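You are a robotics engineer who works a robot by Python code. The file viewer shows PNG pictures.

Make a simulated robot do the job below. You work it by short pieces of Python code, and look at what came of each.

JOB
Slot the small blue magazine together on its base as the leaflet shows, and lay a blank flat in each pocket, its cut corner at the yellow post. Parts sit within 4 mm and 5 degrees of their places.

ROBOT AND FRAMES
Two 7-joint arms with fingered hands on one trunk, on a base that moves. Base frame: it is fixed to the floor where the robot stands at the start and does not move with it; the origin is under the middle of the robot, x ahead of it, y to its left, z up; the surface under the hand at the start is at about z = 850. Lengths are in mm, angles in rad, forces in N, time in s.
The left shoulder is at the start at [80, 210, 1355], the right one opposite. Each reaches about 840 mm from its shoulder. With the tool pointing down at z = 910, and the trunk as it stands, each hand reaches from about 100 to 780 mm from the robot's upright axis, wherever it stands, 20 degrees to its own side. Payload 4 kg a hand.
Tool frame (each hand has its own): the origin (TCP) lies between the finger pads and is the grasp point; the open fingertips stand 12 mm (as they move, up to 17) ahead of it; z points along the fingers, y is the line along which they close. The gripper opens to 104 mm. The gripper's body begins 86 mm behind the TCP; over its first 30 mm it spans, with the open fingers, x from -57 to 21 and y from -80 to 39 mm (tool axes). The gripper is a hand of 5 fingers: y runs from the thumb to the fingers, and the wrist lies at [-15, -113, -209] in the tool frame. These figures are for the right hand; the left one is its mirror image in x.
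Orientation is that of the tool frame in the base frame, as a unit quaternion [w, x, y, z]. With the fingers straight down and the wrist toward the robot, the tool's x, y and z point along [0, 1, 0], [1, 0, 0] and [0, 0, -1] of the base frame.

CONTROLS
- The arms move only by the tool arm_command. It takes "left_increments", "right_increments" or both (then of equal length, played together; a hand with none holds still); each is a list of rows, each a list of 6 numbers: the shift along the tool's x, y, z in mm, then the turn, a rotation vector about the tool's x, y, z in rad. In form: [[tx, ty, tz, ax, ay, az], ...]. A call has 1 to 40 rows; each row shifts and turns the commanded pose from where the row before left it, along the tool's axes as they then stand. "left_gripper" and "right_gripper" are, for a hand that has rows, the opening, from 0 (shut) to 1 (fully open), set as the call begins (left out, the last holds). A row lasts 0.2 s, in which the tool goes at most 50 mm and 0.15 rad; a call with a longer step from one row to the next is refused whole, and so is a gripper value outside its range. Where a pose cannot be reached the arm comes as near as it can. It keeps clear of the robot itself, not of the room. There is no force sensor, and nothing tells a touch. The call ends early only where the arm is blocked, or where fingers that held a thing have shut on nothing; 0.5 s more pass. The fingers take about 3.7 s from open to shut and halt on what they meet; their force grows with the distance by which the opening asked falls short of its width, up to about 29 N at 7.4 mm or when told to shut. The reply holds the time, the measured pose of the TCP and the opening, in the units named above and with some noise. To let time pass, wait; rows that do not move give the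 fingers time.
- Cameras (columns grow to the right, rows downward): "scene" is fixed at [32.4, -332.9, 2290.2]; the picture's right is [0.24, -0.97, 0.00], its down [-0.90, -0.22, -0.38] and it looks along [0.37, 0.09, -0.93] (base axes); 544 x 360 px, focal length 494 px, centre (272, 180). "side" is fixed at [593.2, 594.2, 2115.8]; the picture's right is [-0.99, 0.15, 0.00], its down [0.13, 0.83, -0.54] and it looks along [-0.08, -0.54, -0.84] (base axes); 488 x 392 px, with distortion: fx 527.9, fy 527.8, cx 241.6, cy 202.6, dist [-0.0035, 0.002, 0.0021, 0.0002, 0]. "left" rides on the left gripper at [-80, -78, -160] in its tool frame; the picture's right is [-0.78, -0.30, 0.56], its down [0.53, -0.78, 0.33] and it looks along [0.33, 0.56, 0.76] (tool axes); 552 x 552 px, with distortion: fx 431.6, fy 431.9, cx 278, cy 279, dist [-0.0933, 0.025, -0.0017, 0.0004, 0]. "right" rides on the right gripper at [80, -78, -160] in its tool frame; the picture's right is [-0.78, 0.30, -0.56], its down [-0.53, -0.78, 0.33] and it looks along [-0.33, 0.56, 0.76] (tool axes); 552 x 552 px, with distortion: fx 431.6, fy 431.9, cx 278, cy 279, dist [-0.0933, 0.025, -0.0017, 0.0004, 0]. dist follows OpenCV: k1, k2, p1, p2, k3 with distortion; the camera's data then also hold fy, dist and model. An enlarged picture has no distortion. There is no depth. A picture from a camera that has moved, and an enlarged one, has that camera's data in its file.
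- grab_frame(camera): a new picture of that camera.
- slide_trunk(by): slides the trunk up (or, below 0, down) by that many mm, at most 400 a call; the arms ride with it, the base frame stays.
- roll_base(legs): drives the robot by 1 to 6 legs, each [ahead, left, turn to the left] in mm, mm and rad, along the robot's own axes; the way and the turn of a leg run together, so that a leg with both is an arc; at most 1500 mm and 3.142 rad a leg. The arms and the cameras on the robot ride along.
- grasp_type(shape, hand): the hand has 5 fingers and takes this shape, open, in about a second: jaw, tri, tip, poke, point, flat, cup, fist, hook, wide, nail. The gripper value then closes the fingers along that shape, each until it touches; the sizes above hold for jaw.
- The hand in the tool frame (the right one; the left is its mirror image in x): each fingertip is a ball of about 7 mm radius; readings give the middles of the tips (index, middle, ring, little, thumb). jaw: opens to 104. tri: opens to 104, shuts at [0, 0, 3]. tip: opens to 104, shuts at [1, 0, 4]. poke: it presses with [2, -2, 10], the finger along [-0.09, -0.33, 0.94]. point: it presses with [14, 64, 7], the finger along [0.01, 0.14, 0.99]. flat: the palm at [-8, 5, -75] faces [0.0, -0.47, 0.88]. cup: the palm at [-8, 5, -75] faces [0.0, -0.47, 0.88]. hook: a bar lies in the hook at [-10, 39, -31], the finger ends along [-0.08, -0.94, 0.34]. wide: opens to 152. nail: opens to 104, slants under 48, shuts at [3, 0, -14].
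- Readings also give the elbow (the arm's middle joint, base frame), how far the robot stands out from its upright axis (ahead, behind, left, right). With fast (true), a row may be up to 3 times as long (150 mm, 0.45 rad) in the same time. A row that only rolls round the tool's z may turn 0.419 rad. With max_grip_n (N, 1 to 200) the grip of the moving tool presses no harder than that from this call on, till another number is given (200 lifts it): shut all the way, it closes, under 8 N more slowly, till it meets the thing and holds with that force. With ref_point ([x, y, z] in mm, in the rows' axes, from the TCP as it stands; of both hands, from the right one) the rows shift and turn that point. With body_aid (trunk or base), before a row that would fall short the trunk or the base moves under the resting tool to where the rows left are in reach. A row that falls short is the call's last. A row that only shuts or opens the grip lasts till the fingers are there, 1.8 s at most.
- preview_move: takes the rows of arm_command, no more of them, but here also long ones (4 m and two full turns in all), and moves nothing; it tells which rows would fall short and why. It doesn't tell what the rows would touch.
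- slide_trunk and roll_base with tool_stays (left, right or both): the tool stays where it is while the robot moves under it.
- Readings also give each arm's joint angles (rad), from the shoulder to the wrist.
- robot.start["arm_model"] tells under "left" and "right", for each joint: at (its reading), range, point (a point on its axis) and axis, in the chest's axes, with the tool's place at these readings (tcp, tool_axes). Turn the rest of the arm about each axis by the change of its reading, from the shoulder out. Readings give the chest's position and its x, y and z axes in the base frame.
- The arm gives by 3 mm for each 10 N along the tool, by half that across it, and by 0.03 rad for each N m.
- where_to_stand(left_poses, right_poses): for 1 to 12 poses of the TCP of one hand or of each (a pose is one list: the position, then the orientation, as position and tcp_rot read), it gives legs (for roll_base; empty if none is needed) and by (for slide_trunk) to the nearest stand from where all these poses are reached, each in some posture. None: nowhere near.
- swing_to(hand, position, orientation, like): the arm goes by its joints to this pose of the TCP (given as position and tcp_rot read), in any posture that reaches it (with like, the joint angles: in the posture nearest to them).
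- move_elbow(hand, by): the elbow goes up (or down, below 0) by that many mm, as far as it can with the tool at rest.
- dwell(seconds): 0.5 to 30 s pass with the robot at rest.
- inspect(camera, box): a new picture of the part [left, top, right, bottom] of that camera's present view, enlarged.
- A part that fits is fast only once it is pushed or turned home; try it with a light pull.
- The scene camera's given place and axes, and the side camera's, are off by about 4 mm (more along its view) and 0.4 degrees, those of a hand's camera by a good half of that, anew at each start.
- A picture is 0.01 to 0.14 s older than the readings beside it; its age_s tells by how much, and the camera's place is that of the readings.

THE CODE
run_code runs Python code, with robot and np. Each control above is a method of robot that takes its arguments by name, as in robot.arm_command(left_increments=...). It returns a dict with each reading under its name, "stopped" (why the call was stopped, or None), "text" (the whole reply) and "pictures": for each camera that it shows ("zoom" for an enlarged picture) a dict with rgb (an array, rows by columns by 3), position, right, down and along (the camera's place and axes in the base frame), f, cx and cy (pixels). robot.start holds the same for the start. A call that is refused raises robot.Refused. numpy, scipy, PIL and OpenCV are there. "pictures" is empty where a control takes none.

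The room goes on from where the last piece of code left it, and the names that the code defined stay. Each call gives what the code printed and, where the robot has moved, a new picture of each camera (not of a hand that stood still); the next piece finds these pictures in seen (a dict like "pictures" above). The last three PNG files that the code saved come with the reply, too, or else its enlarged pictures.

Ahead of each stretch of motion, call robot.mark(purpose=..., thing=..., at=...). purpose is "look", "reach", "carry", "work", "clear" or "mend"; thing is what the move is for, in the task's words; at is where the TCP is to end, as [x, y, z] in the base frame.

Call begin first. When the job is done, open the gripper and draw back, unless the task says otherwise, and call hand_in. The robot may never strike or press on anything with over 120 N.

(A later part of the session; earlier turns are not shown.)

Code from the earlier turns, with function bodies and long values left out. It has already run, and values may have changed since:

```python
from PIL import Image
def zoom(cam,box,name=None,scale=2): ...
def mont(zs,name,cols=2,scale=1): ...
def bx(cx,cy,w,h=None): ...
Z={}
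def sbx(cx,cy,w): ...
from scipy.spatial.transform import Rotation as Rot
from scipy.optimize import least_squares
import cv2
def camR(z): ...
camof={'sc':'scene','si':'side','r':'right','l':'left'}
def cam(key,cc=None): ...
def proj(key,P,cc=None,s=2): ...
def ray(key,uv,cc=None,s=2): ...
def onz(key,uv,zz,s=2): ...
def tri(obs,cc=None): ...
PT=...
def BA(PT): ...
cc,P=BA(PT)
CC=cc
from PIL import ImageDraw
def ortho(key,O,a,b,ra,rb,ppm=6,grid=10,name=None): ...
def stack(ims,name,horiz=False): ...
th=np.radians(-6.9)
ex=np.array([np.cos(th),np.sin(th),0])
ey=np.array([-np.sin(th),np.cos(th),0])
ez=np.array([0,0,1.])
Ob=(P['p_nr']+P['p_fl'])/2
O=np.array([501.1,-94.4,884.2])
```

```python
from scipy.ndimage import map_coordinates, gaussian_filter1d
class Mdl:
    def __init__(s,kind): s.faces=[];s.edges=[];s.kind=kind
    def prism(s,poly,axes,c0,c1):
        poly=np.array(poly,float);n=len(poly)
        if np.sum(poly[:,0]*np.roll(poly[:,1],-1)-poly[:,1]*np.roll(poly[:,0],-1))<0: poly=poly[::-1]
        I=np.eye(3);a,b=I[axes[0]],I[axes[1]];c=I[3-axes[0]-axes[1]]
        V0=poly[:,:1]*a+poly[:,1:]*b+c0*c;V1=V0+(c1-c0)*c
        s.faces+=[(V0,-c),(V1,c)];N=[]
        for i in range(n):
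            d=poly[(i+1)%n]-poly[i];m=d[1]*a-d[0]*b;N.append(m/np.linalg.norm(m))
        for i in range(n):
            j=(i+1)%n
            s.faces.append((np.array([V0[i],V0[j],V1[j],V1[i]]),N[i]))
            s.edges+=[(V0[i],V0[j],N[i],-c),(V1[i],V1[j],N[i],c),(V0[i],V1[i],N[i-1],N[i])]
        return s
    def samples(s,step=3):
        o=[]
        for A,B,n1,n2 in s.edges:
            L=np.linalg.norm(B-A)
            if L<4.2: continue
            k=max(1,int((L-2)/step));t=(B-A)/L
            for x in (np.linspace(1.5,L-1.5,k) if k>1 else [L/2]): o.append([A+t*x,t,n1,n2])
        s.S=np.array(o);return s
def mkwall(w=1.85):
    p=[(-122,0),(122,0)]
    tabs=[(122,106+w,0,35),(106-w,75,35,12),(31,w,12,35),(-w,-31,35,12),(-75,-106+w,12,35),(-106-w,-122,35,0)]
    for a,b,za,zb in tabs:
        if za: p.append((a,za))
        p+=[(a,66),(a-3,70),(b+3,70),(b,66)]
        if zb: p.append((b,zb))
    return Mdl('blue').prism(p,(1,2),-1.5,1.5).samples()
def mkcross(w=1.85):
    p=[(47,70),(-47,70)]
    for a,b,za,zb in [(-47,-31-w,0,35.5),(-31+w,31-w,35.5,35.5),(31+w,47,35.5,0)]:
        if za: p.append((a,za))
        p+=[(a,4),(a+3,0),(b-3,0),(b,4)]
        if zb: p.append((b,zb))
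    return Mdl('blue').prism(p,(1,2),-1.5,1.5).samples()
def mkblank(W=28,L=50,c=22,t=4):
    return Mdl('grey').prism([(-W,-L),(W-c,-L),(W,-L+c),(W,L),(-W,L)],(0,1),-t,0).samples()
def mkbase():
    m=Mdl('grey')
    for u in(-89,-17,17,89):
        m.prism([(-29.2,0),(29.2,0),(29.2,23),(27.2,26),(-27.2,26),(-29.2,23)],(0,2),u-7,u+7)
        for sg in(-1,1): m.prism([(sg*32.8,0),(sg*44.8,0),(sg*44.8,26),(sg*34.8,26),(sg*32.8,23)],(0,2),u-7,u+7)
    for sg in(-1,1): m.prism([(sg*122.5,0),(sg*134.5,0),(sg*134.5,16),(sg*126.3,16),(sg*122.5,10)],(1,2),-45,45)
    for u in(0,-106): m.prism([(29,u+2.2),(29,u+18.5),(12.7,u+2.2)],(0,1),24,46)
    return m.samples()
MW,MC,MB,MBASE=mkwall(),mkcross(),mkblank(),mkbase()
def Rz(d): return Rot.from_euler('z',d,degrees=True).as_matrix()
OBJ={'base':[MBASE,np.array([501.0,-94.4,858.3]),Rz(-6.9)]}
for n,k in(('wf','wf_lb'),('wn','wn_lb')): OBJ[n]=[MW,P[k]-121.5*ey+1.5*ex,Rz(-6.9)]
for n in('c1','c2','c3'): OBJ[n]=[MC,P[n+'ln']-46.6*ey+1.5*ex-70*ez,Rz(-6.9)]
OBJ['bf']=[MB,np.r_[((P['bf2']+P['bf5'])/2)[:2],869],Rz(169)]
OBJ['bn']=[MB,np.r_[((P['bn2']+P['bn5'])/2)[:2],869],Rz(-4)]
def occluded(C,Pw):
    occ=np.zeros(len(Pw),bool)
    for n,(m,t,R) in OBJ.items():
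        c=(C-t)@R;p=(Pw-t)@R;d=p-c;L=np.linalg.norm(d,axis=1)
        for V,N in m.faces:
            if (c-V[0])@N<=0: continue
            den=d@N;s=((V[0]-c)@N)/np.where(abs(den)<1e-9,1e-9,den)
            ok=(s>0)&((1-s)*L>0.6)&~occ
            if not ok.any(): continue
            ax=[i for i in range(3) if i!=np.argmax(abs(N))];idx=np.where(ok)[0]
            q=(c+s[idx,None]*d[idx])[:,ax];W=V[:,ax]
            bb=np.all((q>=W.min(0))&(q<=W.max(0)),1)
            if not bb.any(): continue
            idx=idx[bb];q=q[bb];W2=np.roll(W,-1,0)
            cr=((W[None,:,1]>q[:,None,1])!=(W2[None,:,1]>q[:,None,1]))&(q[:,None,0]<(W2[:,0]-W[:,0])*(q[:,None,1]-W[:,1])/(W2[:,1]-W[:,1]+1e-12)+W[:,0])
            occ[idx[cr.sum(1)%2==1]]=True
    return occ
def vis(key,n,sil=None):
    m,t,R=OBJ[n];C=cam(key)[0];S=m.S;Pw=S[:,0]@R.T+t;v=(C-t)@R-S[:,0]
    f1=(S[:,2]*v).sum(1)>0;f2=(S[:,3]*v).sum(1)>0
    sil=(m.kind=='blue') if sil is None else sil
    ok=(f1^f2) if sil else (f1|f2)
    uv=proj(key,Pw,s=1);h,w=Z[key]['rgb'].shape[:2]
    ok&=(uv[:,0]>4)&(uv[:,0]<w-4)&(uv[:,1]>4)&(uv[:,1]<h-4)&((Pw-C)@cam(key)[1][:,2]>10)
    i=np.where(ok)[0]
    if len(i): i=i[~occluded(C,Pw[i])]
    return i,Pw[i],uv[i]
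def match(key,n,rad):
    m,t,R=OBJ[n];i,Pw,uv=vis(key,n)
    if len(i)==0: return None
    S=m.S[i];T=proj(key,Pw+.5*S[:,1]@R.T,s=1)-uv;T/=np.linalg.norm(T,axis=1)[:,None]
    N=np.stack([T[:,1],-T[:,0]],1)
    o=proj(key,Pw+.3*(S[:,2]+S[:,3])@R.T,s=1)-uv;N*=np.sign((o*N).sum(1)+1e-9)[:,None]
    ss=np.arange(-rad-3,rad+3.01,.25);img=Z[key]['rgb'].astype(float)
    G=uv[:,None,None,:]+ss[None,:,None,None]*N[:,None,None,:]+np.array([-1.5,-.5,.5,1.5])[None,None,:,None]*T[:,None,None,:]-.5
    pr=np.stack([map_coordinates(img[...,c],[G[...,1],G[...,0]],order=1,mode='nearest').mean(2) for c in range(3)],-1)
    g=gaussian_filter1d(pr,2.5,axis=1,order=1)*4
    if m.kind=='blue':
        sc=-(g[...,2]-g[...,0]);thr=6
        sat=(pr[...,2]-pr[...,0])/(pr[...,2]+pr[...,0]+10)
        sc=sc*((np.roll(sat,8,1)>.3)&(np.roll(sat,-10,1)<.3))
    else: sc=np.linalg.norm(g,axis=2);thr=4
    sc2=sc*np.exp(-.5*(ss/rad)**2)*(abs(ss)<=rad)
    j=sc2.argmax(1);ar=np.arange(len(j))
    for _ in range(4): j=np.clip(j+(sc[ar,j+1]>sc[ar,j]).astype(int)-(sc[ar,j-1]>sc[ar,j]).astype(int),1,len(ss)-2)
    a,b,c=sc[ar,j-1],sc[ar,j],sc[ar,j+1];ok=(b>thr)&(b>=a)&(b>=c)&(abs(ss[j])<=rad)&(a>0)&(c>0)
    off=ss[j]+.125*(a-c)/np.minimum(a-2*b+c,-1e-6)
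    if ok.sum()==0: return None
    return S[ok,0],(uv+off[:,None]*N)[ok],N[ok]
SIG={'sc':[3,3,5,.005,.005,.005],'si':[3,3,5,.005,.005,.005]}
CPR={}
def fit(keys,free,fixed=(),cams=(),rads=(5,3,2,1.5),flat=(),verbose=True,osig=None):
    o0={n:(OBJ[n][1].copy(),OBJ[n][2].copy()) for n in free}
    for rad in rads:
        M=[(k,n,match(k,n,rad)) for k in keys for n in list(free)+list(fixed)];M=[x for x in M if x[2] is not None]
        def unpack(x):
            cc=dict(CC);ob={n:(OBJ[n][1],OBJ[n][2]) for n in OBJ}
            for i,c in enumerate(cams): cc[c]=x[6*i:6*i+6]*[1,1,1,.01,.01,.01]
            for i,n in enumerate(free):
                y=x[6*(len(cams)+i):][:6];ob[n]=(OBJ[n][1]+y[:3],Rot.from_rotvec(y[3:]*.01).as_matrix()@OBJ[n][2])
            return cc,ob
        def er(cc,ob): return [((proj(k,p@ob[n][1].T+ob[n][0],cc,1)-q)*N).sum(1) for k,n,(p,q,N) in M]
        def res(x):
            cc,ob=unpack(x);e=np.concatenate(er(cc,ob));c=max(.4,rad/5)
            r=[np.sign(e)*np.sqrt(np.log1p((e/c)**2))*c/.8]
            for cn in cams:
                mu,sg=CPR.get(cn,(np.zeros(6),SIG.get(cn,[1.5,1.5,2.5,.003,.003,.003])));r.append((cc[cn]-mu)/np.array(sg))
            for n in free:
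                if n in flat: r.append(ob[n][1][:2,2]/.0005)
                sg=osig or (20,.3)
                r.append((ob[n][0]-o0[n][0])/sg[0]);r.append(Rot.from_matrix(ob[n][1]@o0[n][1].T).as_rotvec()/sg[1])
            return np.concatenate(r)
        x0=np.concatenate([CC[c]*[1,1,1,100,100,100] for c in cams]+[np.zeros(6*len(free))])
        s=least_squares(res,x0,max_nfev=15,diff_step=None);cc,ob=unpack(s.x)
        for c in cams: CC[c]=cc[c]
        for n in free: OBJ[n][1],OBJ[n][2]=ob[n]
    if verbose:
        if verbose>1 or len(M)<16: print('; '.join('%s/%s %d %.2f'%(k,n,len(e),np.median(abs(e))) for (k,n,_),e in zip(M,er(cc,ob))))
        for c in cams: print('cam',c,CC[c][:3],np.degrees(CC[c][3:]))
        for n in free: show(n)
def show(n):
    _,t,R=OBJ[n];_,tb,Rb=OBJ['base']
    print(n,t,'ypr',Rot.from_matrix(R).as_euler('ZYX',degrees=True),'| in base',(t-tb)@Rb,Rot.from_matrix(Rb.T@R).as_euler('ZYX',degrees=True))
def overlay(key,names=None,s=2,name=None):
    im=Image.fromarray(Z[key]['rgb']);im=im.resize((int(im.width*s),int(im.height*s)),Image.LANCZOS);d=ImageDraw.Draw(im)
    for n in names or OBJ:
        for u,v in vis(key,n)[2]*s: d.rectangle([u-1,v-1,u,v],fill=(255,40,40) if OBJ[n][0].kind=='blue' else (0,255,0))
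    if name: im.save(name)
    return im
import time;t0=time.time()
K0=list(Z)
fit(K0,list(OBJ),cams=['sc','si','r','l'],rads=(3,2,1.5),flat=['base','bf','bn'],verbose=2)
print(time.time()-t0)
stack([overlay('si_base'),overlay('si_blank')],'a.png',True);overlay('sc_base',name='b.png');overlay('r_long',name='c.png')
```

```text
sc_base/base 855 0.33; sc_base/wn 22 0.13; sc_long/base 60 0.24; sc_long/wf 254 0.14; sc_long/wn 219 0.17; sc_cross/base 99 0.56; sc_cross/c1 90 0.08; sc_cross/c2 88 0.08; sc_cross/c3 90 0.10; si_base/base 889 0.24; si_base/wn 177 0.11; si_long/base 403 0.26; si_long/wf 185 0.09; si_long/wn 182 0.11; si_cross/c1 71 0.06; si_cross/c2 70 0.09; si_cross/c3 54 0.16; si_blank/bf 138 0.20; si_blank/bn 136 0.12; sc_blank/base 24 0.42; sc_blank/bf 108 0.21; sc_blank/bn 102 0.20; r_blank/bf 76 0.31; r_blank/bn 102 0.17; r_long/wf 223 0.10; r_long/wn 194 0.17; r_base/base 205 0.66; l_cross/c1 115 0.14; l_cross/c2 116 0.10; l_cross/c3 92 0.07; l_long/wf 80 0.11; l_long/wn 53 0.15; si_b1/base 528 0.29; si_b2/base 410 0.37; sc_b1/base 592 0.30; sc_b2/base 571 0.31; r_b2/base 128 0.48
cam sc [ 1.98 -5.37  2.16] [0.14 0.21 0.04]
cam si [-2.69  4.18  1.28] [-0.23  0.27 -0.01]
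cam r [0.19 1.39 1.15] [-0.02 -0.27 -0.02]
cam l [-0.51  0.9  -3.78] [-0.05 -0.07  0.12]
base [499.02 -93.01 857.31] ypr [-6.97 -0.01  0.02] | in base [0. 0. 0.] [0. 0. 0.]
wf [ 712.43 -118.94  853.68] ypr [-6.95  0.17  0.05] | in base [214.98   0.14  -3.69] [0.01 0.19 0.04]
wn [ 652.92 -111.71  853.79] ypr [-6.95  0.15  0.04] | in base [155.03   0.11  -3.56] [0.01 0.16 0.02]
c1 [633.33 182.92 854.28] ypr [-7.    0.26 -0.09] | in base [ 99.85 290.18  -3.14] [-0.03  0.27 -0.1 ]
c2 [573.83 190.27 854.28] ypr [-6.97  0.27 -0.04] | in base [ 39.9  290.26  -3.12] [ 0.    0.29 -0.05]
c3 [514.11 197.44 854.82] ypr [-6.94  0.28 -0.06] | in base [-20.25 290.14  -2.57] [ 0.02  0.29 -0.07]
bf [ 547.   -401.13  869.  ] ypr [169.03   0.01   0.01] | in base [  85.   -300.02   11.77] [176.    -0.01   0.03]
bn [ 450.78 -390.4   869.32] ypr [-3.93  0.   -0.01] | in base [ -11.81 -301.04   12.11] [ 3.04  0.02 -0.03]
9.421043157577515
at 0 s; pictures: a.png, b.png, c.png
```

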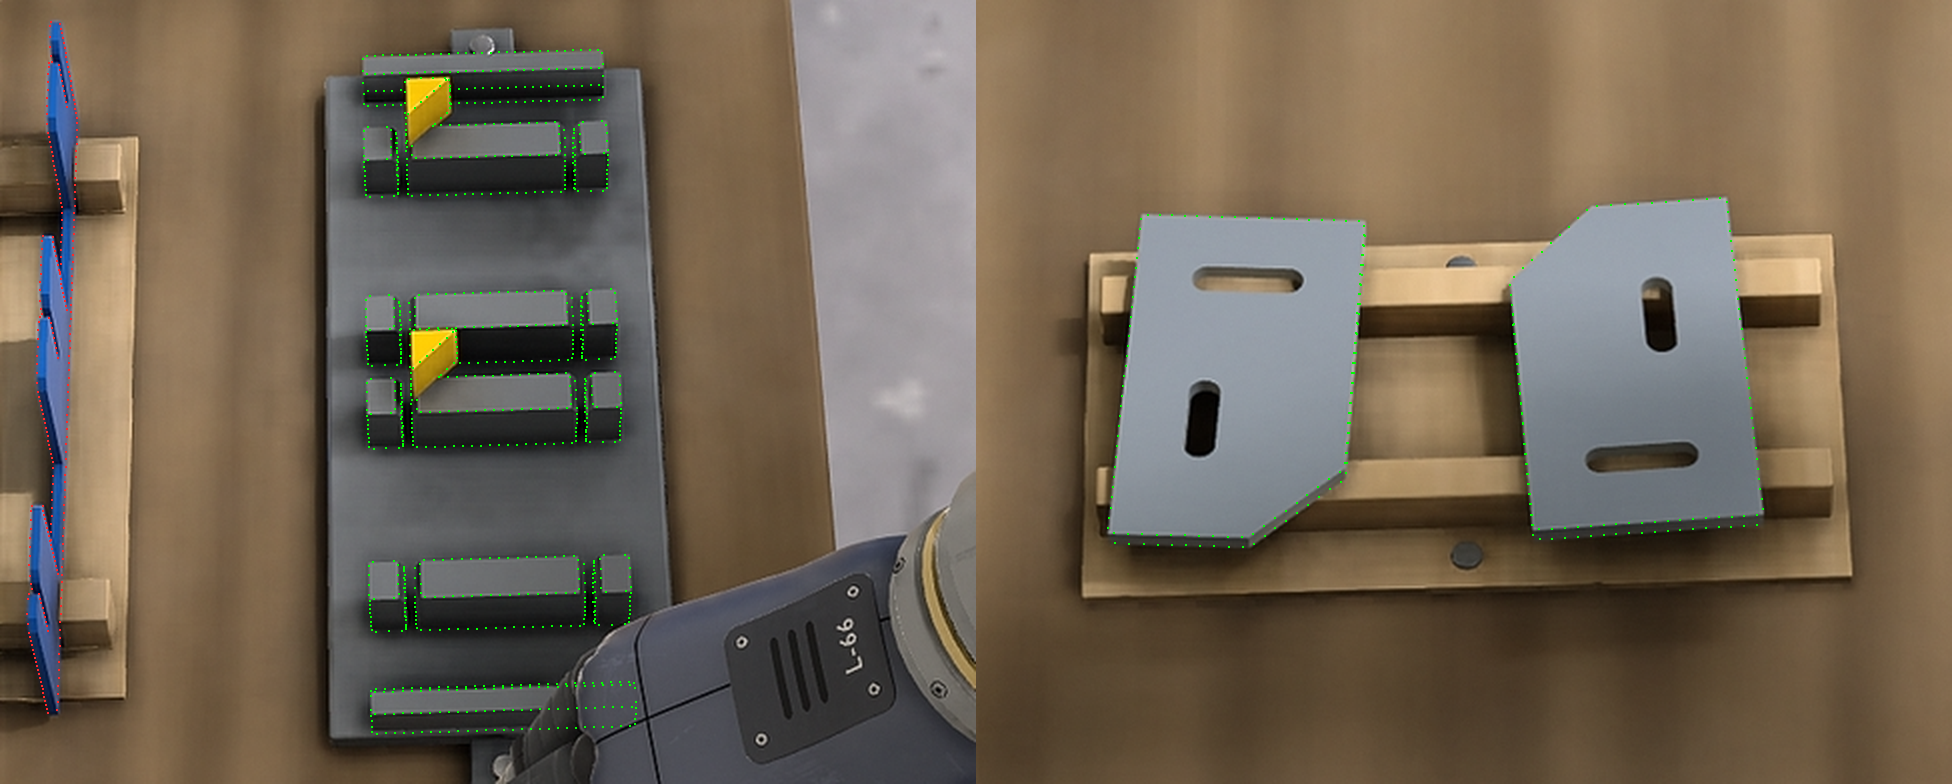

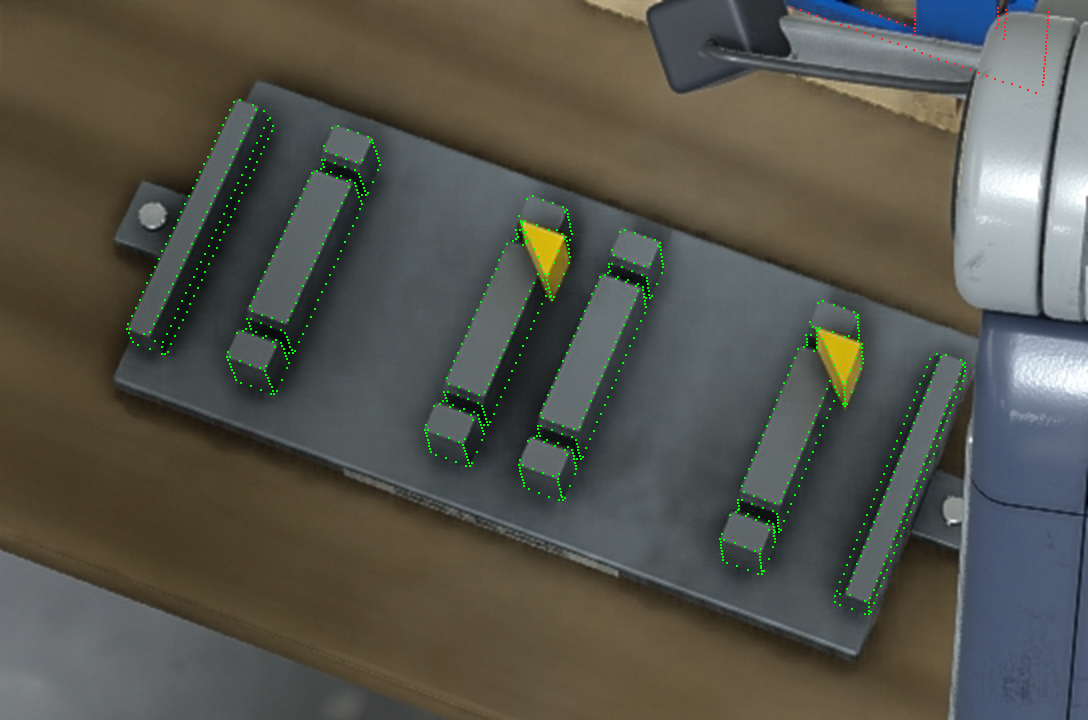

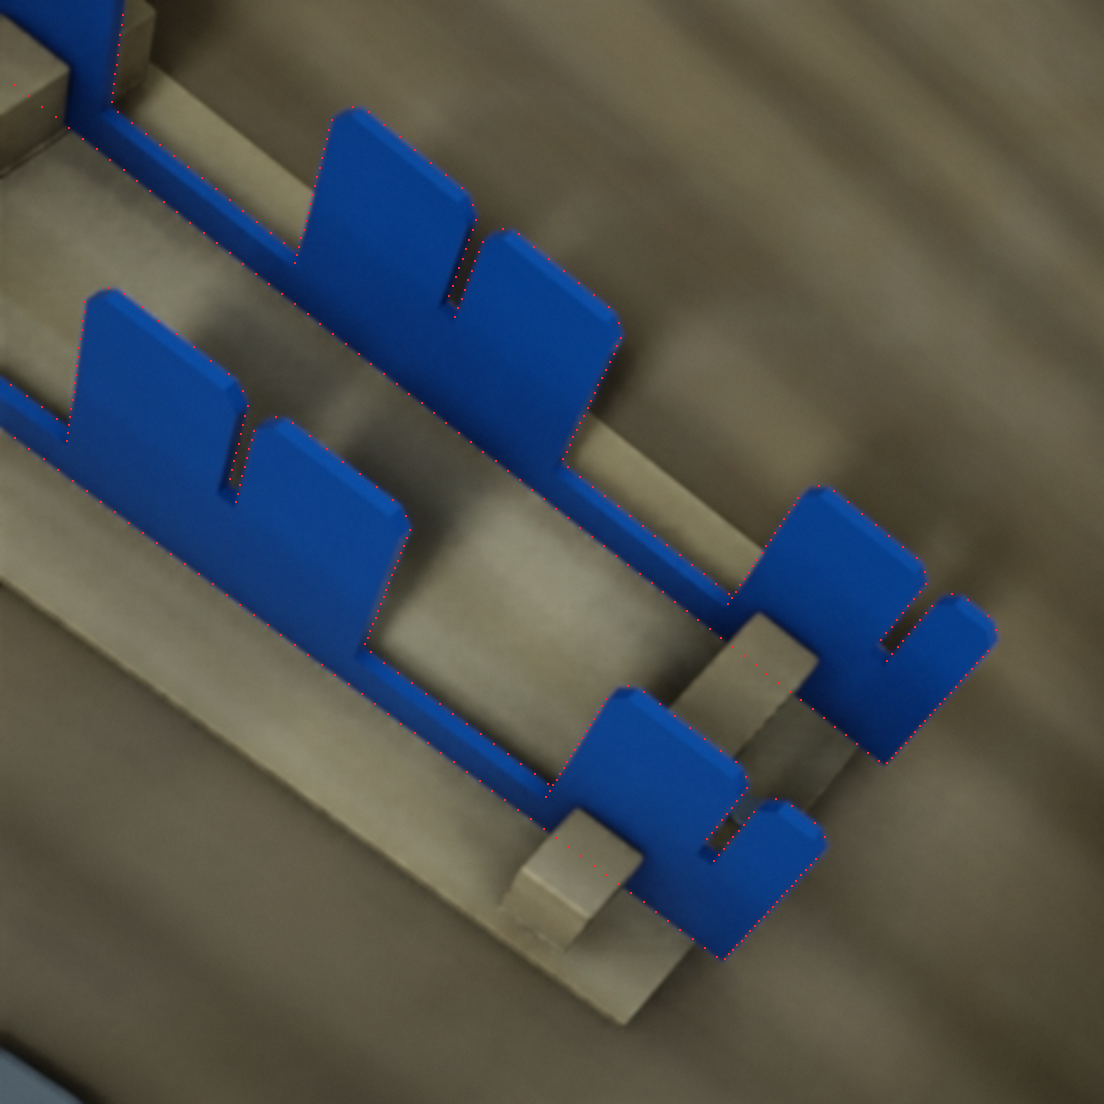

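```python
def mkbase(h=24,si=1.8,mo=3.8,hc=3,wo=44.8,bw=7,e0=122.5,e1=126.3,e2=134.5,eh=14,ec=6,ew=45,pv=29,pu=2.2,ps=16.3,ph=44,pw=59,pl=135):
    m=Mdl('grey')
    for u in(-89,-17,17,89):
        m.prism([(-31+si,0),(31-si,0),(31-si,h-hc),(31-mo,h),(-31+mo,h),(-31+si,h-hc)],(0,2),u-bw,u+bw)
        for sg in(-1,1): m.prism([(sg*(31+si),0),(sg*wo,0),(sg*wo,h),(sg*(31+mo),h),(sg*(31+si),h-hc)],(0,2),u-bw,u+bw)
    for sg in(-1,1): m.prism([(sg*e0,0),(sg*e2,0),(sg*e2,eh),(sg*e1,eh),(sg*e0,eh-ec)],(1,2),-ew,ew)
    for u in(0,-106): m.prism([(pv,u+pu),(pv,u+pu+ps),(pv-ps,u+pu)],(0,1),h-1,ph)
    return m.samples()
def fitdims(n,mk,d0,keys,rads=(3,2,1.5)):
    d=dict(d0);nm=list(d)
    for rad in rads:
        m=mk(**d);OBJ[n][0]=m
        E=np.array([[e[0],e[1]] for e in m.edges]);M=[]
        for k in keys:
            x=match(k,n,rad)
            if x is None: continue
            p=x[0];D=E[:,1]-E[:,0];fr=((p[:,None]-E[None,:,0])*D).sum(2)/(D*D).sum(1)
            ds=np.linalg.norm(p[:,None]-E[None,:,0]-np.clip(fr,0,1)[...,None]*D,axis=2);ei=ds.argmin(1)
            M.append((k,ei,fr[np.arange(len(p)),ei],x[1],x[2]))
        dE=np.array([np.array([[e[0],e[1]] for e in mk(**{**d,a:d[a]+.1}).edges])-E for a in nm])*10
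        def res(x):
            E2=E+np.tensordot(x[4:],dE,1);R=Rz(x[3])@OBJ[n][2];t=OBJ[n][1]+x[:3]
            e=np.concatenate([((proj(k,(E2[ei,0]*(1-f[:,None])+E2[ei,1]*f[:,None])@R.T+t,s=1)-q)*N).sum(1) for k,ei,f,q,N in M])
            return np.r_[e,x[4:]*.3]
        s=least_squares(res,np.zeros(4+len(nm)),loss='cauchy',f_scale=.5)
        OBJ[n][1]=OBJ[n][1]+s.x[:3];OBJ[n][2]=Rz(s.x[3])@OBJ[n][2]
        d={a:d[a]+v for a,v in zip(nm,s.x[4:])}
    OBJ[n][0]=mk(**d);print({a:round(float(v),2) for a,v in d.items()});return d
OBJ['base'][1]=OBJ['base'][1]+[0,0,2]
DB=fitdims('base',mkbase,dict(h=24,si=1.8,mo=3.8,hc=3,wo=44.8,bw=7,e0=122.5,e1=126.3,e2=134.5,eh=14,ec=6,ew=45,pv=29,pu=2.2,ps=16.3,ph=44),K0)
for n in('bf','bn'): fitdims(n,mkblank,dict(W=28,L=50,c=22,t=4.5),K0)
fit(K0,list(OBJ),cams=['sc','si','r','l'],rads=(2,1.5),flat=['base','bf','bn'])
# arm model
AM=robot.start['arm_model']
def fk(h,q,st):
    m=AM[h];R=np.eye(3);t=np.zeros(3);pts=[]
    for i in range(7):
        a=np.array(m['axis'][i]);a/=np.linalg.norm(a);p=np.array(m['point'][i]);pts.append(R@p+t)
        Ri=Rot.from_rotvec(a*(q[i]-m['at'][i])).as_matrix();t=t+R@(p-Ri@p);R=R@Ri
    Rc=np.array(st['chest axes']).T;pc=np.array(st['chest position'])
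    return pc+Rc@(R@np.array(m['tcp'])+t),Rc@R@np.array(m['tool_axes']).T,np.array(pts)@Rc.T+pc
RD=np.array([[0,1,0],[1,0,0],[0,0,-1.]])
def quat(R):
    q=Rot.from_matrix(R).as_quat();return [q[3],q[0],q[1],q[2]]
def qR(q): return Rot.from_quat([q[1],q[2],q[3],q[0]]).as_matrix()
ST=robot.start
for h in('left','right'): print(fk(h,ST[h+'_joint angles'],ST)[0],ST[h+'_position'])
def pl(p,yaw): return [float(v) for v in list(p)+quat(Rz(yaw)@RD)]
for nm_,kw in {'walls':dict(right_poses=[pl([712,-119,917],-7),pl([712,-119,980],-7),pl([468,-89,920],-7)]),
 'cross':dict(left_poses=[pl([633,183,915],-7),pl([486,-198,920],-97),pl([486,-198,1000],-97),pl([512,12,1000],-97)]),
 'blank_rev_place':dict(right_poses=[pl([493,-146,890],173),pl([493,-146,960],173)]),
 'blank_rev_pick':dict(right_poses=[pl([547,-401,872],169)])}.items():
    print(nm_,robot.where_to_stand(**kw)['text'])
r=robot.grab_frame(camera='right');print(r.keys(),r['pictures']['right']['position'])
```

```text
{'h': 24.24, 'si': 1.83, 'mo': 3.82, 'hc': 3.38, 'wo': 44.94, 'bw': 7.07, 'e0': 122.68, 'e1': 125.95, 'e2': 134.21, 'eh': 14.27, 'ec': 6.95, 'ew': 45.05, 'pv': 28.56, 'pu': 2.46, 'ps': 15.96, 'ph': 44.9}
{'W': 28.11, 'L': 50.22, 'c': 22.14, 't': 3.91}
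{'W': 28.1, 'L': 50.12, 'c': 22.18, 't': 4.06}
cam sc [-0.02 -3.16  2.67] [0.3  0.3  0.01]
cam si [-0.97  2.14  0.81] [-0.31  0.12  0.07]
cam r [-0.09  0.97  1.38] [ 0.12 -0.11  0.02]
cam l [-0.4   0.22 -3.15] [ 0.06 -0.16  0.04]
base [501.09 -93.13 859.18] ypr [-6.96  0.   -0.01] | in base [0. 0. 0.] [0. 0. 0.]
wf [ 714.65 -119.05  854.3 ] ypr [-6.95 -0.02  0.04] | in base [215.13   0.15  -4.86] [ 0.01 -0.02  0.06]
wn [ 655.11 -111.81  854.25] ypr [-6.94 -0.04  0.05] | in base [155.15   0.12  -4.92] [ 0.02 -0.04  0.06]
c1 [635.44 182.75 854.64] ypr [-6.99  0.09 -0.09] | in base [ 99.93 290.13  -4.47] [-0.03  0.08 -0.08]
c2 [575.91 190.06 854.6 ] ypr [-6.96  0.1  -0.03] | in base [ 39.95 290.17  -4.52] [ 0.    0.09 -0.02]
c3 [516.14 197.17 855.19] ypr [-6.94  0.1  -0.06] | in base [-20.23 289.99  -3.93] [ 0.02  0.1  -0.05]
bf [ 549.2  -401.33  869.06] ypr [169.02   0.    -0.  ] | in base [  85.1  -300.1     9.83] [175.98   0.01  -0.02]
bn [ 452.95 -390.63  869.12] ypr [-3.92 -0.    0.  ] | in base [ -11.74 -301.14    9.88] [ 3.04 -0.    0.01]
[ 482.16  214.23 1172.19] [486.4, 215.1, 1170.8]
[ 510.67 -278.21 1180.62] [514.9, -279.4, 1179.4]
walls legs: [[75.0, 0.0, 0.0]]
by: -100.0
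cross legs: [[75.0, -75.0, 0.0]]
by: 0.0
blank_rev_place legs: [[150.0, 0.0, 0.0]]
by: 0.0
blank_rev_pick legs: [[150.0, -75.0, 0.0]]
by: -100.0
dict_keys(['stopped', 'text', 'taken', 'pictures']) [ 436.1 -197.9 1339.1]
at 0 s; pictures: scene, side
```

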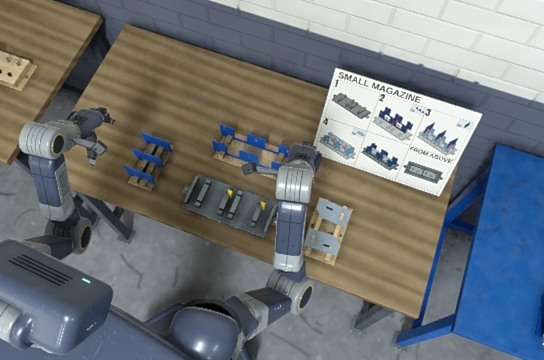

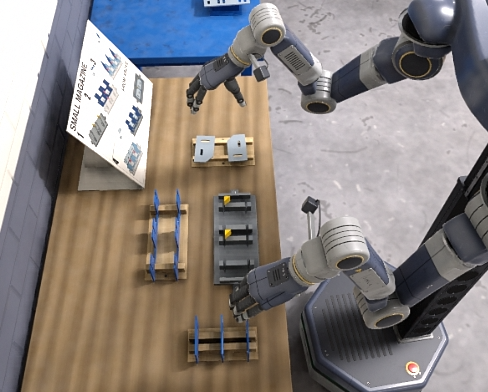

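```python
Z['sc_all']=robot.start['pictures']['scene'];Z['si_all']=robot.start['pictures']['side']
for uv in[(68,172),(418,318)]: print('edge',onz('sc_all',uv,850,s=1))
for uv in[(130,240),(405,335)]: print('foot',onz('sc_all',uv,0,s=1))
print('leaflet',tri({'sc_all':(314*2,149*2),'si_all':(145*2,187*2)}),tri({'sc_all':(335*2,68*2),'si_all':(67*2,129*2)}),tri({'sc_all':(438*2,196*2),'si_all':(153*2,79*2)}),tri({'sc_all':(482*2,113*2),'si_all':(88*2,20*2)}))
zoom('scene',[60,160,360,360],'a.png');zoom('side',[240,190,488,392],'b.png')
def ik(h,p,R,st,q0,wq=.5):
    rg=np.array(AM[h]['range']);q0=np.clip(q0,rg[:,0]+.011,rg[:,1]-.011)
    def res(q):
        a,B,_=fk(h,q,st);U,S,V=np.linalg.svd(B)
        return np.r_[a-p,300*Rot.from_matrix(U@V@R.T).as_rotvec(),(q-q0)*wq]
    s=least_squares(res,q0,bounds=(rg[:,0]+.01,rg[:,1]-.01));return s.x,np.linalg.norm(s.fun[:6])
def stand(dx,dy,dz): return {'chest axes':ST['chest axes'],'chest position':np.array(ST['chest position'])+[dx+4,dy,dz]}
seq={'right':[([655,-112,980],-7),([715,-119,917],-7),([470,-89,990],-7),([470,-89,920],-7),([453,-390,1000],-4),([453,-390,872],-4),([507,-40,890],-7),([549,-401,872],-11),([530,-320,960],40),([520,-250,960],85),([510,-200,960],130),([495,-146,960],173),([495,-146,890],173)],
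 'left':[([635,183,915],-7),([516,197,990],-7),([514,100,1000],-50),([514,12,1000],-97),([501,-93,920],-97),([488,-198,1000],-97),([488,-198,920],-97)]}
for sd in[(0,0,0),(0,0,-100),(100,-40,-60),(140,-60,-30)]:
    print(sd)
    for h in seq:
        q=np.array(ST[h+'_joint angles'])
        for p,y in seq[h]:
            q,e=ik(h,np.array(p),Rz(y)@RD,stand(*sd),q);print('  ',h,p,y,q,round(e,1),fk(h,q,stand(*sd))[2][3].round())
```

```text
]
edge [ 305.89 -697.57  850.  ]
foot [494.11 466.75   0.  ]
foot [ 378.19 -867.02    0.  ]
leaflet [ 740.49 -298.62  862.41] [ 883.75 -312.06 1120.11] [ 679.19 -704.27  878.57] [ 837.11 -727.85 1115.27]
(0, 0, 0)
   right [655, -112, 980] -7 [ 0.11  0.76 -0.61  1.07  0.06 -1.17  0.6 ] 0.0 [ 276. -242. 1127.]
   right [715, -119, 917] -7 [-0.03  0.95 -0.57  0.49  0.12 -0.8   0.58] 0.0 [ 318. -214. 1167.]
   right [470, -89, 990] -7 [ 0.09  0.2  -0.57  1.82 -0.25 -1.46  0.59] 0.0 [ 127. -225. 1058.]
   right [470, -89, 920] -7 [ 0.11  0.1  -0.57  1.67 -0.31 -1.22  0.62] 0.0 [  96. -222. 1055.]
   right [453, -390, 1000] -4 [ 0.76  0.25 -0.15  1.77  0.35 -1.45 -0.47] 0.0 [ 122. -251. 1060.]
   right [453, -390, 872] -4 [ 0.76  0.12 -0.15  1.47  0.39 -1.05 -0.64] 0.0 [  94. -224. 1055.]
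   right [507, -40, 890] -7 [-0.09  0.28 -0.53  1.39 -0.32 -1.16  0.82] 0.0 [ 150. -215. 1062.]
   right [549, -401, 872] -11 [ 0.65  0.4  -0.26  1.15  0.27 -0.91 -0.29] 0.0 [ 159. -274. 1071.]
   right [530, -320, 960] 40 [ 0.7   0.53 -0.33  1.28  0.73 -1.46 -1.04] 0.0 [ 183. -302. 1087.]
   right [520, -250, 960] 85 [ 0.56  0.71 -0.43  1.03  0.93 -1.72 -1.58] 0.0 [ 233. -314. 1116.]
   right [510, -200, 960] 130 [ 0.34  0.91 -0.58  0.72  0.98 -1.93 -2.14] 0.0 [ 294. -296. 1159.]
   right [495, -146, 960] 173 [ 0.15  1.06 -1.01  0.6   1.15 -2.   -2.61] 0.0 [ 335. -264. 1199.]
   right [495, -146, 890] 173 [ 0.01  1.04 -1.02  0.29  1.14 -1.81 -2.79] 0.0 [ 337. -230. 1195.]
   left [635, 183, 915] -7 [ 0.06  0.56 -0.1   1.06  0.12 -0.97 -0.12] 0.0 [ 226.  220. 1091.]
   left [516, 197, 990] -7 [ 0.11  0.25 -0.07  1.73  0.12 -1.35 -0.15] 0.0 [ 139.  217. 1060.]
   left [514, 100, 1000] -50 [ 0.08  0.41 -0.15  1.57  0.51 -1.49 -0.71] 0.0 [ 186.  221. 1073.]
   left [514, 12, 1000] -97 [-0.06  0.72 -0.23  1.11  0.79 -1.68 -1.31] 0.0 [ 268.  203. 1118.]
   left [501, -93, 920] -97 [-0.3   0.74 -0.25  0.81  0.79 -1.33 -1.3 ] 0.0 [ 265.  160. 1121.]
   left [488, -198, 1000] -97 [-0.5   0.94 -0.27  0.74  0.77 -1.32 -1.06] 0.0 [ 289.  103. 1163.]
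   left [488, -198, 920] -97 [-0.54  0.92 -0.25  0.5   0.81 -1.13 -1.23] 0.0 [ 282.   98. 1159.]
(0, 0, -100)
   right [655, -112, 980] -7 [ 0.11  0.9  -0.58  1.21  0.13 -1.42  0.55] 0.0 [ 306. -246. 1056.]
   right [715, -119, 917] -7 [ 0.04  0.99 -0.56  0.78  0.16 -1.1   0.53] 0.0 [ 325. -230. 1077.]
   right [470, -89, 990] -7 [ 0.13  0.49 -0.67  1.95 -0.09 -1.83  0.63] 0.0 [ 209. -239.  983.]
   right [470, -89, 920] -7 [ 0.19  0.29 -0.7   1.87 -0.2  -1.58  0.61] 0.0 [ 151. -236.  964.]
   right [453, -390, 1000] -4 [ 0.86  0.5  -0.28  1.89  0.43 -1.75 -0.29] 0.0 [ 162. -309.  982.]
   right [453, -390, 872] -4 [ 0.88  0.21 -0.29  1.72  0.37 -1.35 -0.48] 0.0 [ 108. -249.  958.]
   right [507, -40, 890] -7 [-0.01  0.4  -0.63  1.62 -0.21 -1.48  0.76] 0.0 [ 187. -221.  973.]
   right [549, -401, 872] -11 [ 0.7   0.47 -0.31  1.4   0.26 -1.22 -0.19] 0.0 [ 171. -291.  979.]
   right [530, -320, 960] 40 [ 0.71  0.67 -0.34  1.44  0.78 -1.68 -0.86] 0.0 [ 210. -328. 1009.]
   right [520, -250, 960] 85 [ 0.57  0.83 -0.42  1.19  1.02 -1.91 -1.38] 0.0 [ 256. -330. 1040.]
   right [510, -200, 960] 130 [ 0.49  1.1  -0.9   0.91  1.4  -2.   -1.9 ] 0.0 [ 308. -347. 1109.]
   right [495, -146, 960] 173 [ 0.28  1.36 -1.48  0.8   1.76 -2.   -2.43] 0.0 [ 360. -311. 1190.]
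   right [495, -146, 890] 173 [ 0.23  1.25 -1.53  0.68  1.7  -1.89 -2.53] 0.0 [ 356. -295. 1161.]
   left [635, 183, 915] -7 [ 0.06  0.65 -0.09  1.27  0.12 -1.27 -0.09] 0.0 [ 249.  222. 1004.]
   left [516, 197, 990] -7 [ 0.11  0.47 -0.08  1.86  0.13 -1.69 -0.1 ] 0.0 [201. 224. 979.]
   left [514, 100, 1000] -50 [ 0.05  0.61 -0.12  1.67  0.53 -1.77 -0.57] 0.0 [240. 221. 999.]
   left [514, 12, 1000] -97 [-0.09  0.87 -0.18  1.22  0.83 -1.88 -1.14] 0.0 [ 300.  195. 1047.]
   left [501, -93, 920] -97 [-0.29  0.81 -0.24  1.04  0.77 -1.56 -1.12] 0.0 [ 281.  157. 1034.]
   left [488, -198, 1000] -97 [-0.5   1.06 -0.25  0.87  0.76 -1.53 -0.92] 0.0 [ 308.   94. 1092.]
   left [488, -198, 920] -97 [-0.5   0.96 -0.25  0.78  0.75 -1.37 -1.03] 0.0 [ 291.  101. 1067.]
(100, -40, -60)
   right [655, -112, 980] -7 [ 0.13  0.61 -0.7   1.57 -0.02 -1.54  0.7 ] 0.0 [ 341. -283. 1041.]
   right [715, -119, 917] -7 [ 0.1   0.67 -0.69  1.22  0.01 -1.26  0.7 ] 0.0 [ 357. -280. 1052.]
   right [470, -89, 990] -7 [ 0.03  0.16 -0.84  2.14 -0.4  -1.82  0.76] 0.0 [ 219. -266.  997.]
   right [470, -89, 920] -7 [ 0.05 -0.07 -0.77  2.01 -0.51 -1.49  0.74] 0.0 [ 147. -262.  997.]
   right [453, -390, 1000] -4 [ 0.83  0.08 -0.07  2.22  0.4  -1.75 -0.5 ] 0.0 [ 185. -253.  995.]
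   right [453, -390, 872] -4 [ 0.83 -0.19 -0.06  1.95  0.41 -1.27 -0.73] 0.0 [ 131. -194. 1005.]
   right [507, -40, 890] -7 [ 1.24 -0.83 -1.35  1.75 -0.95 -0.9   0.23] 0.0 [  92.  -44. 1097.]
   right [549, -401, 872] -11 [ 1.45  0.13 -1.02  1.72  0.26 -1.16 -0.24] 0.0 [ 170. -279.  996.]
   right [530, -320, 960] 40 [ 1.34  0.44 -1.03  1.83  0.89 -1.57 -0.75] 0.0 [ 194. -370. 1020.]
   right [520, -250, 960] 85 [ 1.06  0.64 -1.05  1.63  1.23 -1.73 -1.19] 0.0 [ 253. -408. 1049.]
   right [510, -200, 960] 130 [ 0.72  0.83 -1.1   1.41  1.41 -1.92 -1.66] 0.0 [ 335. -406. 1087.]
   right [495, -146, 960] 173 [ 0.41  1.04 -1.33  1.29  1.55 -2.   -2.09] 0.0 [ 412. -370. 1140.]
   right [495, -146, 890] 173 [ 0.39  0.96 -1.41  1.16  1.45 -1.87 -2.22] 0.0 [ 402. -361. 1120.]
   left [635, 183, 915] -7 [ 0.16  0.3  -0.05  1.63  0.16 -1.29 -0.23] 0.0 [ 251.  182. 1003.]
   left [516, 197, 990] -7 [ 0.24  0.09  0.01  2.16  0.22 -1.64 -0.29] 0.0 [191. 171. 995.]
   left [514, 100, 1000] -50 [ 0.17  0.25 -0.08  2.03  0.56 -1.82 -0.69] 0.0 [ 237.  181. 1000.]
   left [514, 12, 1000] -97 [ 0.03  0.51 -0.21  1.67  0.83 -1.98 -1.11] 0.0 [ 312.  177. 1024.]
   left [501, -93, 920] -97 [-0.18  0.42 -0.32  1.5   0.73 -1.61 -1.07] 0.0 [ 289.  157. 1014.]
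   left [488, -198, 1000] -97 [-0.43  0.68 -0.34  1.42  0.72 -1.61 -0.75] 0.0 [ 345.  102. 1051.]
   left [488, -198, 920] -97 [-0.43  0.56 -0.36  1.31  0.69 -1.42 -0.88] 0.0 [ 318.  116. 1032.]
(140, -60, -30)
   right [655, -112, 980] -7 [ 0.12  0.48 -0.77  1.64 -0.12 -1.53  0.77] 0.0 [ 348. -299. 1053.]
   right [715, -119, 917] -7 [ 0.1   0.55 -0.75  1.31 -0.08 -1.25  0.79] 0.0 [ 367. -298. 1063.]
   right [470, -89, 990] -7 [-0.05 -0.01 -0.89  2.13 -0.57 -1.73  0.85] 0.0 [ 208. -286. 1026.]
   right [470, -89, 920] -7 [-0.05 -0.2  -0.77  1.97 -0.64 -1.41  0.87] 0.0 [ 150. -288. 1035.]
   right [453, -390, 1000] -4 [ 0.64 -0.18  0.18  2.31  0.45 -1.61 -0.6 ] 0.0 [ 167. -224. 1034.]
   right [453, -390, 872] -4 [ 0.64 -0.38  0.13  1.97  0.49 -1.11 -0.79] 0.0 [ 122. -191. 1054.]
   right [507, -40, 890] -7 [ 1.1  -0.92 -1.18  1.71 -1.07 -0.74  0.36] 0.0 [  97.  -61. 1150.]
   right [549, -401, 872] -11 [ 1.41 -0.16 -0.78  1.78  0.2  -1.1  -0.52] 0.0 [ 200. -213. 1031.]
   right [530, -320, 960] 40 [ 1.34  0.11 -0.86  1.93  0.67 -1.68 -0.98] 0.0 [ 213. -292. 1026.]
   right [520, -250, 960] 85 [ 1.08  0.36 -0.96  1.76  0.99 -1.84 -1.3 ] 0.0 [ 253. -361. 1040.]
   right [510, -200, 960] 130 [ 0.73  0.6  -1.03  1.54  1.2  -1.98 -1.66] 0.0 [ 333. -390. 1072.]
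   right [495, -146, 960] 173 [ 0.41  0.87 -1.29  1.39  1.41 -2.   -2.02] 0.0 [ 423. -378. 1128.]
   right [495, -146, 890] 173 [ 0.4   0.8  -1.38  1.24  1.31 -1.86 -2.16] 0.0 [ 411. -371. 1113.]
   left [635, 183, 915] -7 [ 0.21  0.14 -0.    1.7   0.21 -1.23 -0.33] 0.0 [ 246.  155. 1026.]
   left [516, 197, 990] -7 [ 0.29 -0.11  0.1   2.21  0.31 -1.52 -0.43] 0.0 [ 175.  133. 1029.]
   left [514, 100, 1000] -50 [ 0.2   0.05 -0.    2.11  0.57 -1.78 -0.84] 0.0 [ 220.  149. 1025.]
   left [514, 12, 1000] -97 [ 0.06  0.32 -0.17  1.8   0.78 -2.   -1.21] 0.0 [ 300.  157. 1035.]
   left [501, -93, 920] -97 [-0.15  0.24 -0.3   1.61  0.68 -1.59 -1.13] 0.0 [ 277.  147. 1030.]
   left [488, -198, 1000] -97 [-0.42  0.5  -0.35  1.58  0.67 -1.59 -0.75] 0.0 [ 344.  104. 1054.]
   left [488, -198, 920] -97 [-0.41  0.39 -0.37  1.44  0.64 -1.39 -0.89] 0.0 [ 315.  118. 1041.]
at 0 s; pictures: a.png, b.png
```

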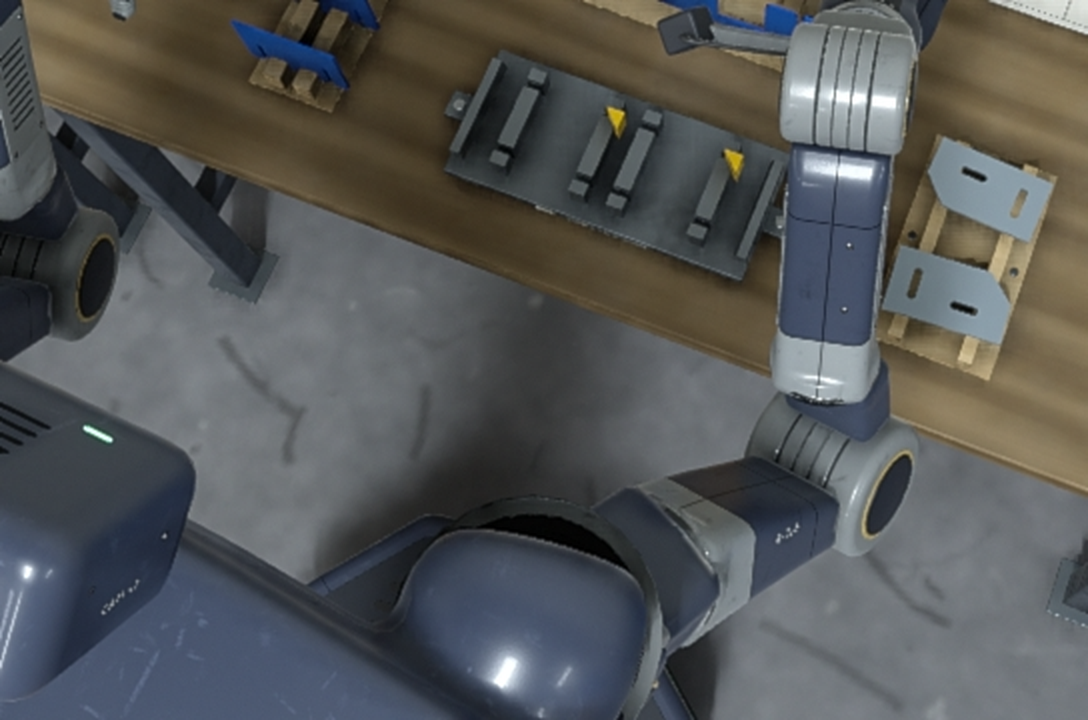

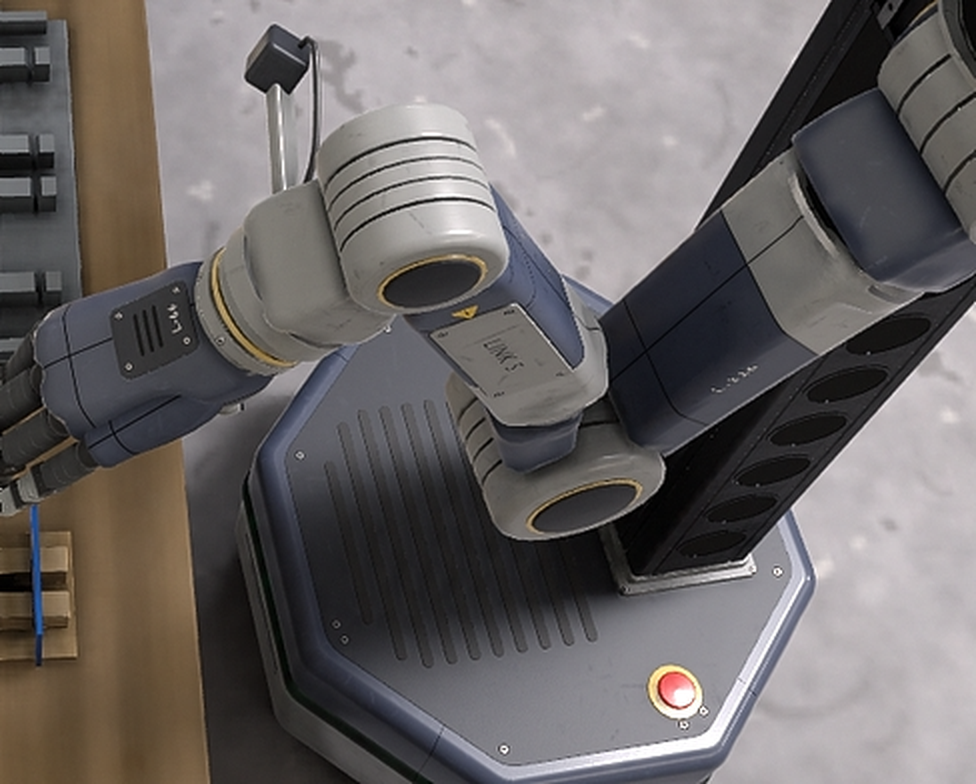

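```python
from scipy.spatial.transform import Slerp
CMD={h:[np.array(ST[h+'_position'],float),RD.copy()] for h in('left','right')}
def rows_of(p,R,poses):
    out=[]
    for p2,R2 in poses:
        out.append([float(v) for v in np.r_[R.T@(p2-p),Rot.from_matrix(R.T@R2).as_rotvec()]]);p,R=p2,R2
    return out
def path(p,R,wps,v=35,w=.13,blend=25,v0=None,v1=None,acc=9):
    # polyline with rounded corners, eased speed; wps = [(pos,R),...]
    Ps=[np.array(p,float)]+[np.array(a,float) for a,_ in wps];Rs=[R]+[b for _,b in wps]
    L=[max(np.linalg.norm(Ps[i+1]-Ps[i]),Rot.from_matrix(Rs[i].T@Rs[i+1]).magnitude()*v/w,1e-3) for i in range(len(wps))]
    S=np.r_[0,np.cumsum(L)];sl=Slerp(S,Rot.from_matrix(np.array(Rs)));Ps=np.array(Ps)
    lin=lambda s:np.array([np.interp(s,S,Ps[:,i]) for i in range(3)])
    def pos(s):
        for i in range(1,len(S)-1):
            b=min(blend,L[i-1]/2,L[i]/2)
            if abs(s-S[i])<b:
                t=(s-S[i]+b)/(2*b);return (1-t)**2*lin(S[i]-b)+2*t*(1-t)*Ps[i]+t*t*lin(S[i]+b)
        return lin(s)
    v0=v0 or min(v,acc);v1=v1 or min(v,acc);n=1
    while True:
        st=np.minimum(v,np.minimum(v0+acc*np.arange(n),v1+acc*np.arange(n)[::-1]))
        if st.sum()>=S[-1]: break
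        n+=1
    ss=np.minimum(np.cumsum(st)*S[-1]/st.sum(),S[-1])
    return [(pos(s),sl(s).as_matrix()) for s in ss]
def Y(y): return Rz(y)@RD
for d in[(75,-30),(100,-30),(120,-30),(150,-30)]:
    o=np.array([d[0],d[1],0.])
    print(d,robot.where_to_stand(right_poses=[pl(p-o,y) for p,y in seq['right'][1:]],left_poses=[pl(p-o,y) for p,y in seq['left']])['text'].replace('\n',' '))
    w=[(np.array(p)-o,Y(y)) for p,y in seq['right'][7:]]
    print('  R',robot.preview_move(right_increments=rows_of(*CMD['right'],w))['text'])
    w=[(np.array(p)-o,Y(y)) for p,y in seq['left']]
    print('  L',robot.preview_move(left_increments=rows_of(*CMD['left'],w))['text'])
    w=[(np.array(p)-o,Y(y)) for p,y in seq['right'][:8]]
    print('  R0',robot.preview_move(right_increments=rows_of(*CMD['right'],w))['text'])
```

```text
(75, -30) legs: [[75.0, 0.0, 0.0]] by: 0.0
  R every row is in reach
right fingertips at the last pose, as now bent (base frame): [[360.0, -113.0, 887.0], [361.0, -97.0, 886.0], [363.0, -80.0, 890.0], [366.0, -65.0, 909.0], [476.0, -122.0, 888.0]]
  L every row is in reach
left fingertips at the last pose, as now bent (base frame): [[398.0, -225.0, 918.0], [415.0, -228.0, 917.0], [431.0, -231.0, 921.0], [447.0, -230.0, 940.0], [418.0, -110.0, 919.0]]
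  R0 every row is in reach
right fingertips at the last pose, as now bent (base frame): [[530.0, -375.0, 869.0], [528.0, -392.0, 868.0], [524.0, -408.0, 872.0], [520.0, -423.0, 891.0], [414.0, -358.0, 870.0]]
(100, -30) legs: [] by: -100.0
  R every row is in reach
right fingertips at the last pose, as now bent (base frame): [[335.0, -113.0, 887.0], [336.0, -96.0, 886.0], [338.0, -80.0, 890.0], [341.0, -65.0, 909.0], [451.0, -122.0, 888.0]]
  L every row is in reach
left fingertips at the last pose, as now bent (base frame): [[373.0, -225.0, 918.0], [390.0, -228.0, 917.0], [406.0, -231.0, 921.0], [422.0, -230.0, 940.0], [393.0, -110.0, 919.0]]
  R0 every row is in reach
right fingertips at the last pose, as now bent (base frame): [[505.0, -375.0, 869.0], [503.0, -392.0, 868.0], [499.0, -408.0, 872.0], [495.0, -423.0, 891.0], [389.0, -358.0, 870.0]]
(120, -30) legs: [] by: 0.0
  R every row is in reach
right fingertips at the last pose, as now bent (base frame): [[315.0, -113.0, 887.0], [316.0, -96.0, 886.0], [318.0, -80.0, 890.0], [321.0, -65.0, 909.0], [431.0, -122.0, 888.0]]
  L every row is in reach
left fingertips at the last pose, as now bent (base frame): [[353.0, -225.0, 918.0], [370.0, -228.0, 917.0], [386.0, -231.0, 921.0], [402.0, -230.0, 940.0], [373.0, -110.0, 919.0]]
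  R0 every row is in reach
right fingertips at the last pose, as now bent (base frame): [[485.0, -375.0, 869.0], [483.0, -392.0, 868.0], [479.0, -408.0, 872.0], [475.0, -423.0, 891.0], [369.0, -358.0, 870.0]]
(150, -30) legs: [] by: 0.0
  R every row is in reach
right fingertips at the last pose, as now bent (base frame): [[285.0, -113.0, 887.0], [286.0, -96.0, 886.0], [288.0, -80.0, 890.0], [291.0, -65.0, 909.0], [401.0, -122.0, 888.0]]
  L every row is in reach
left fingertips at the last pose, as now bent (base frame): [[323.0, -225.0, 918.0], [340.0, -228.0, 917.0], [356.0, -231.0, 921.0], [372.0, -230.0, 940.0], [343.0, -110.0, 919.0]]
  R0 every row is in reach
right fingertips at the last pose, as now bent (base frame): [[455.0, -375.0, 869.0], [453.0, -392.0, 868.0], [449.0, -408.0, 872.0], [445.0, -423.0, 891.0], [339.0, -358.0, 870.0]]
at 0 s; pictures: scene, side
```

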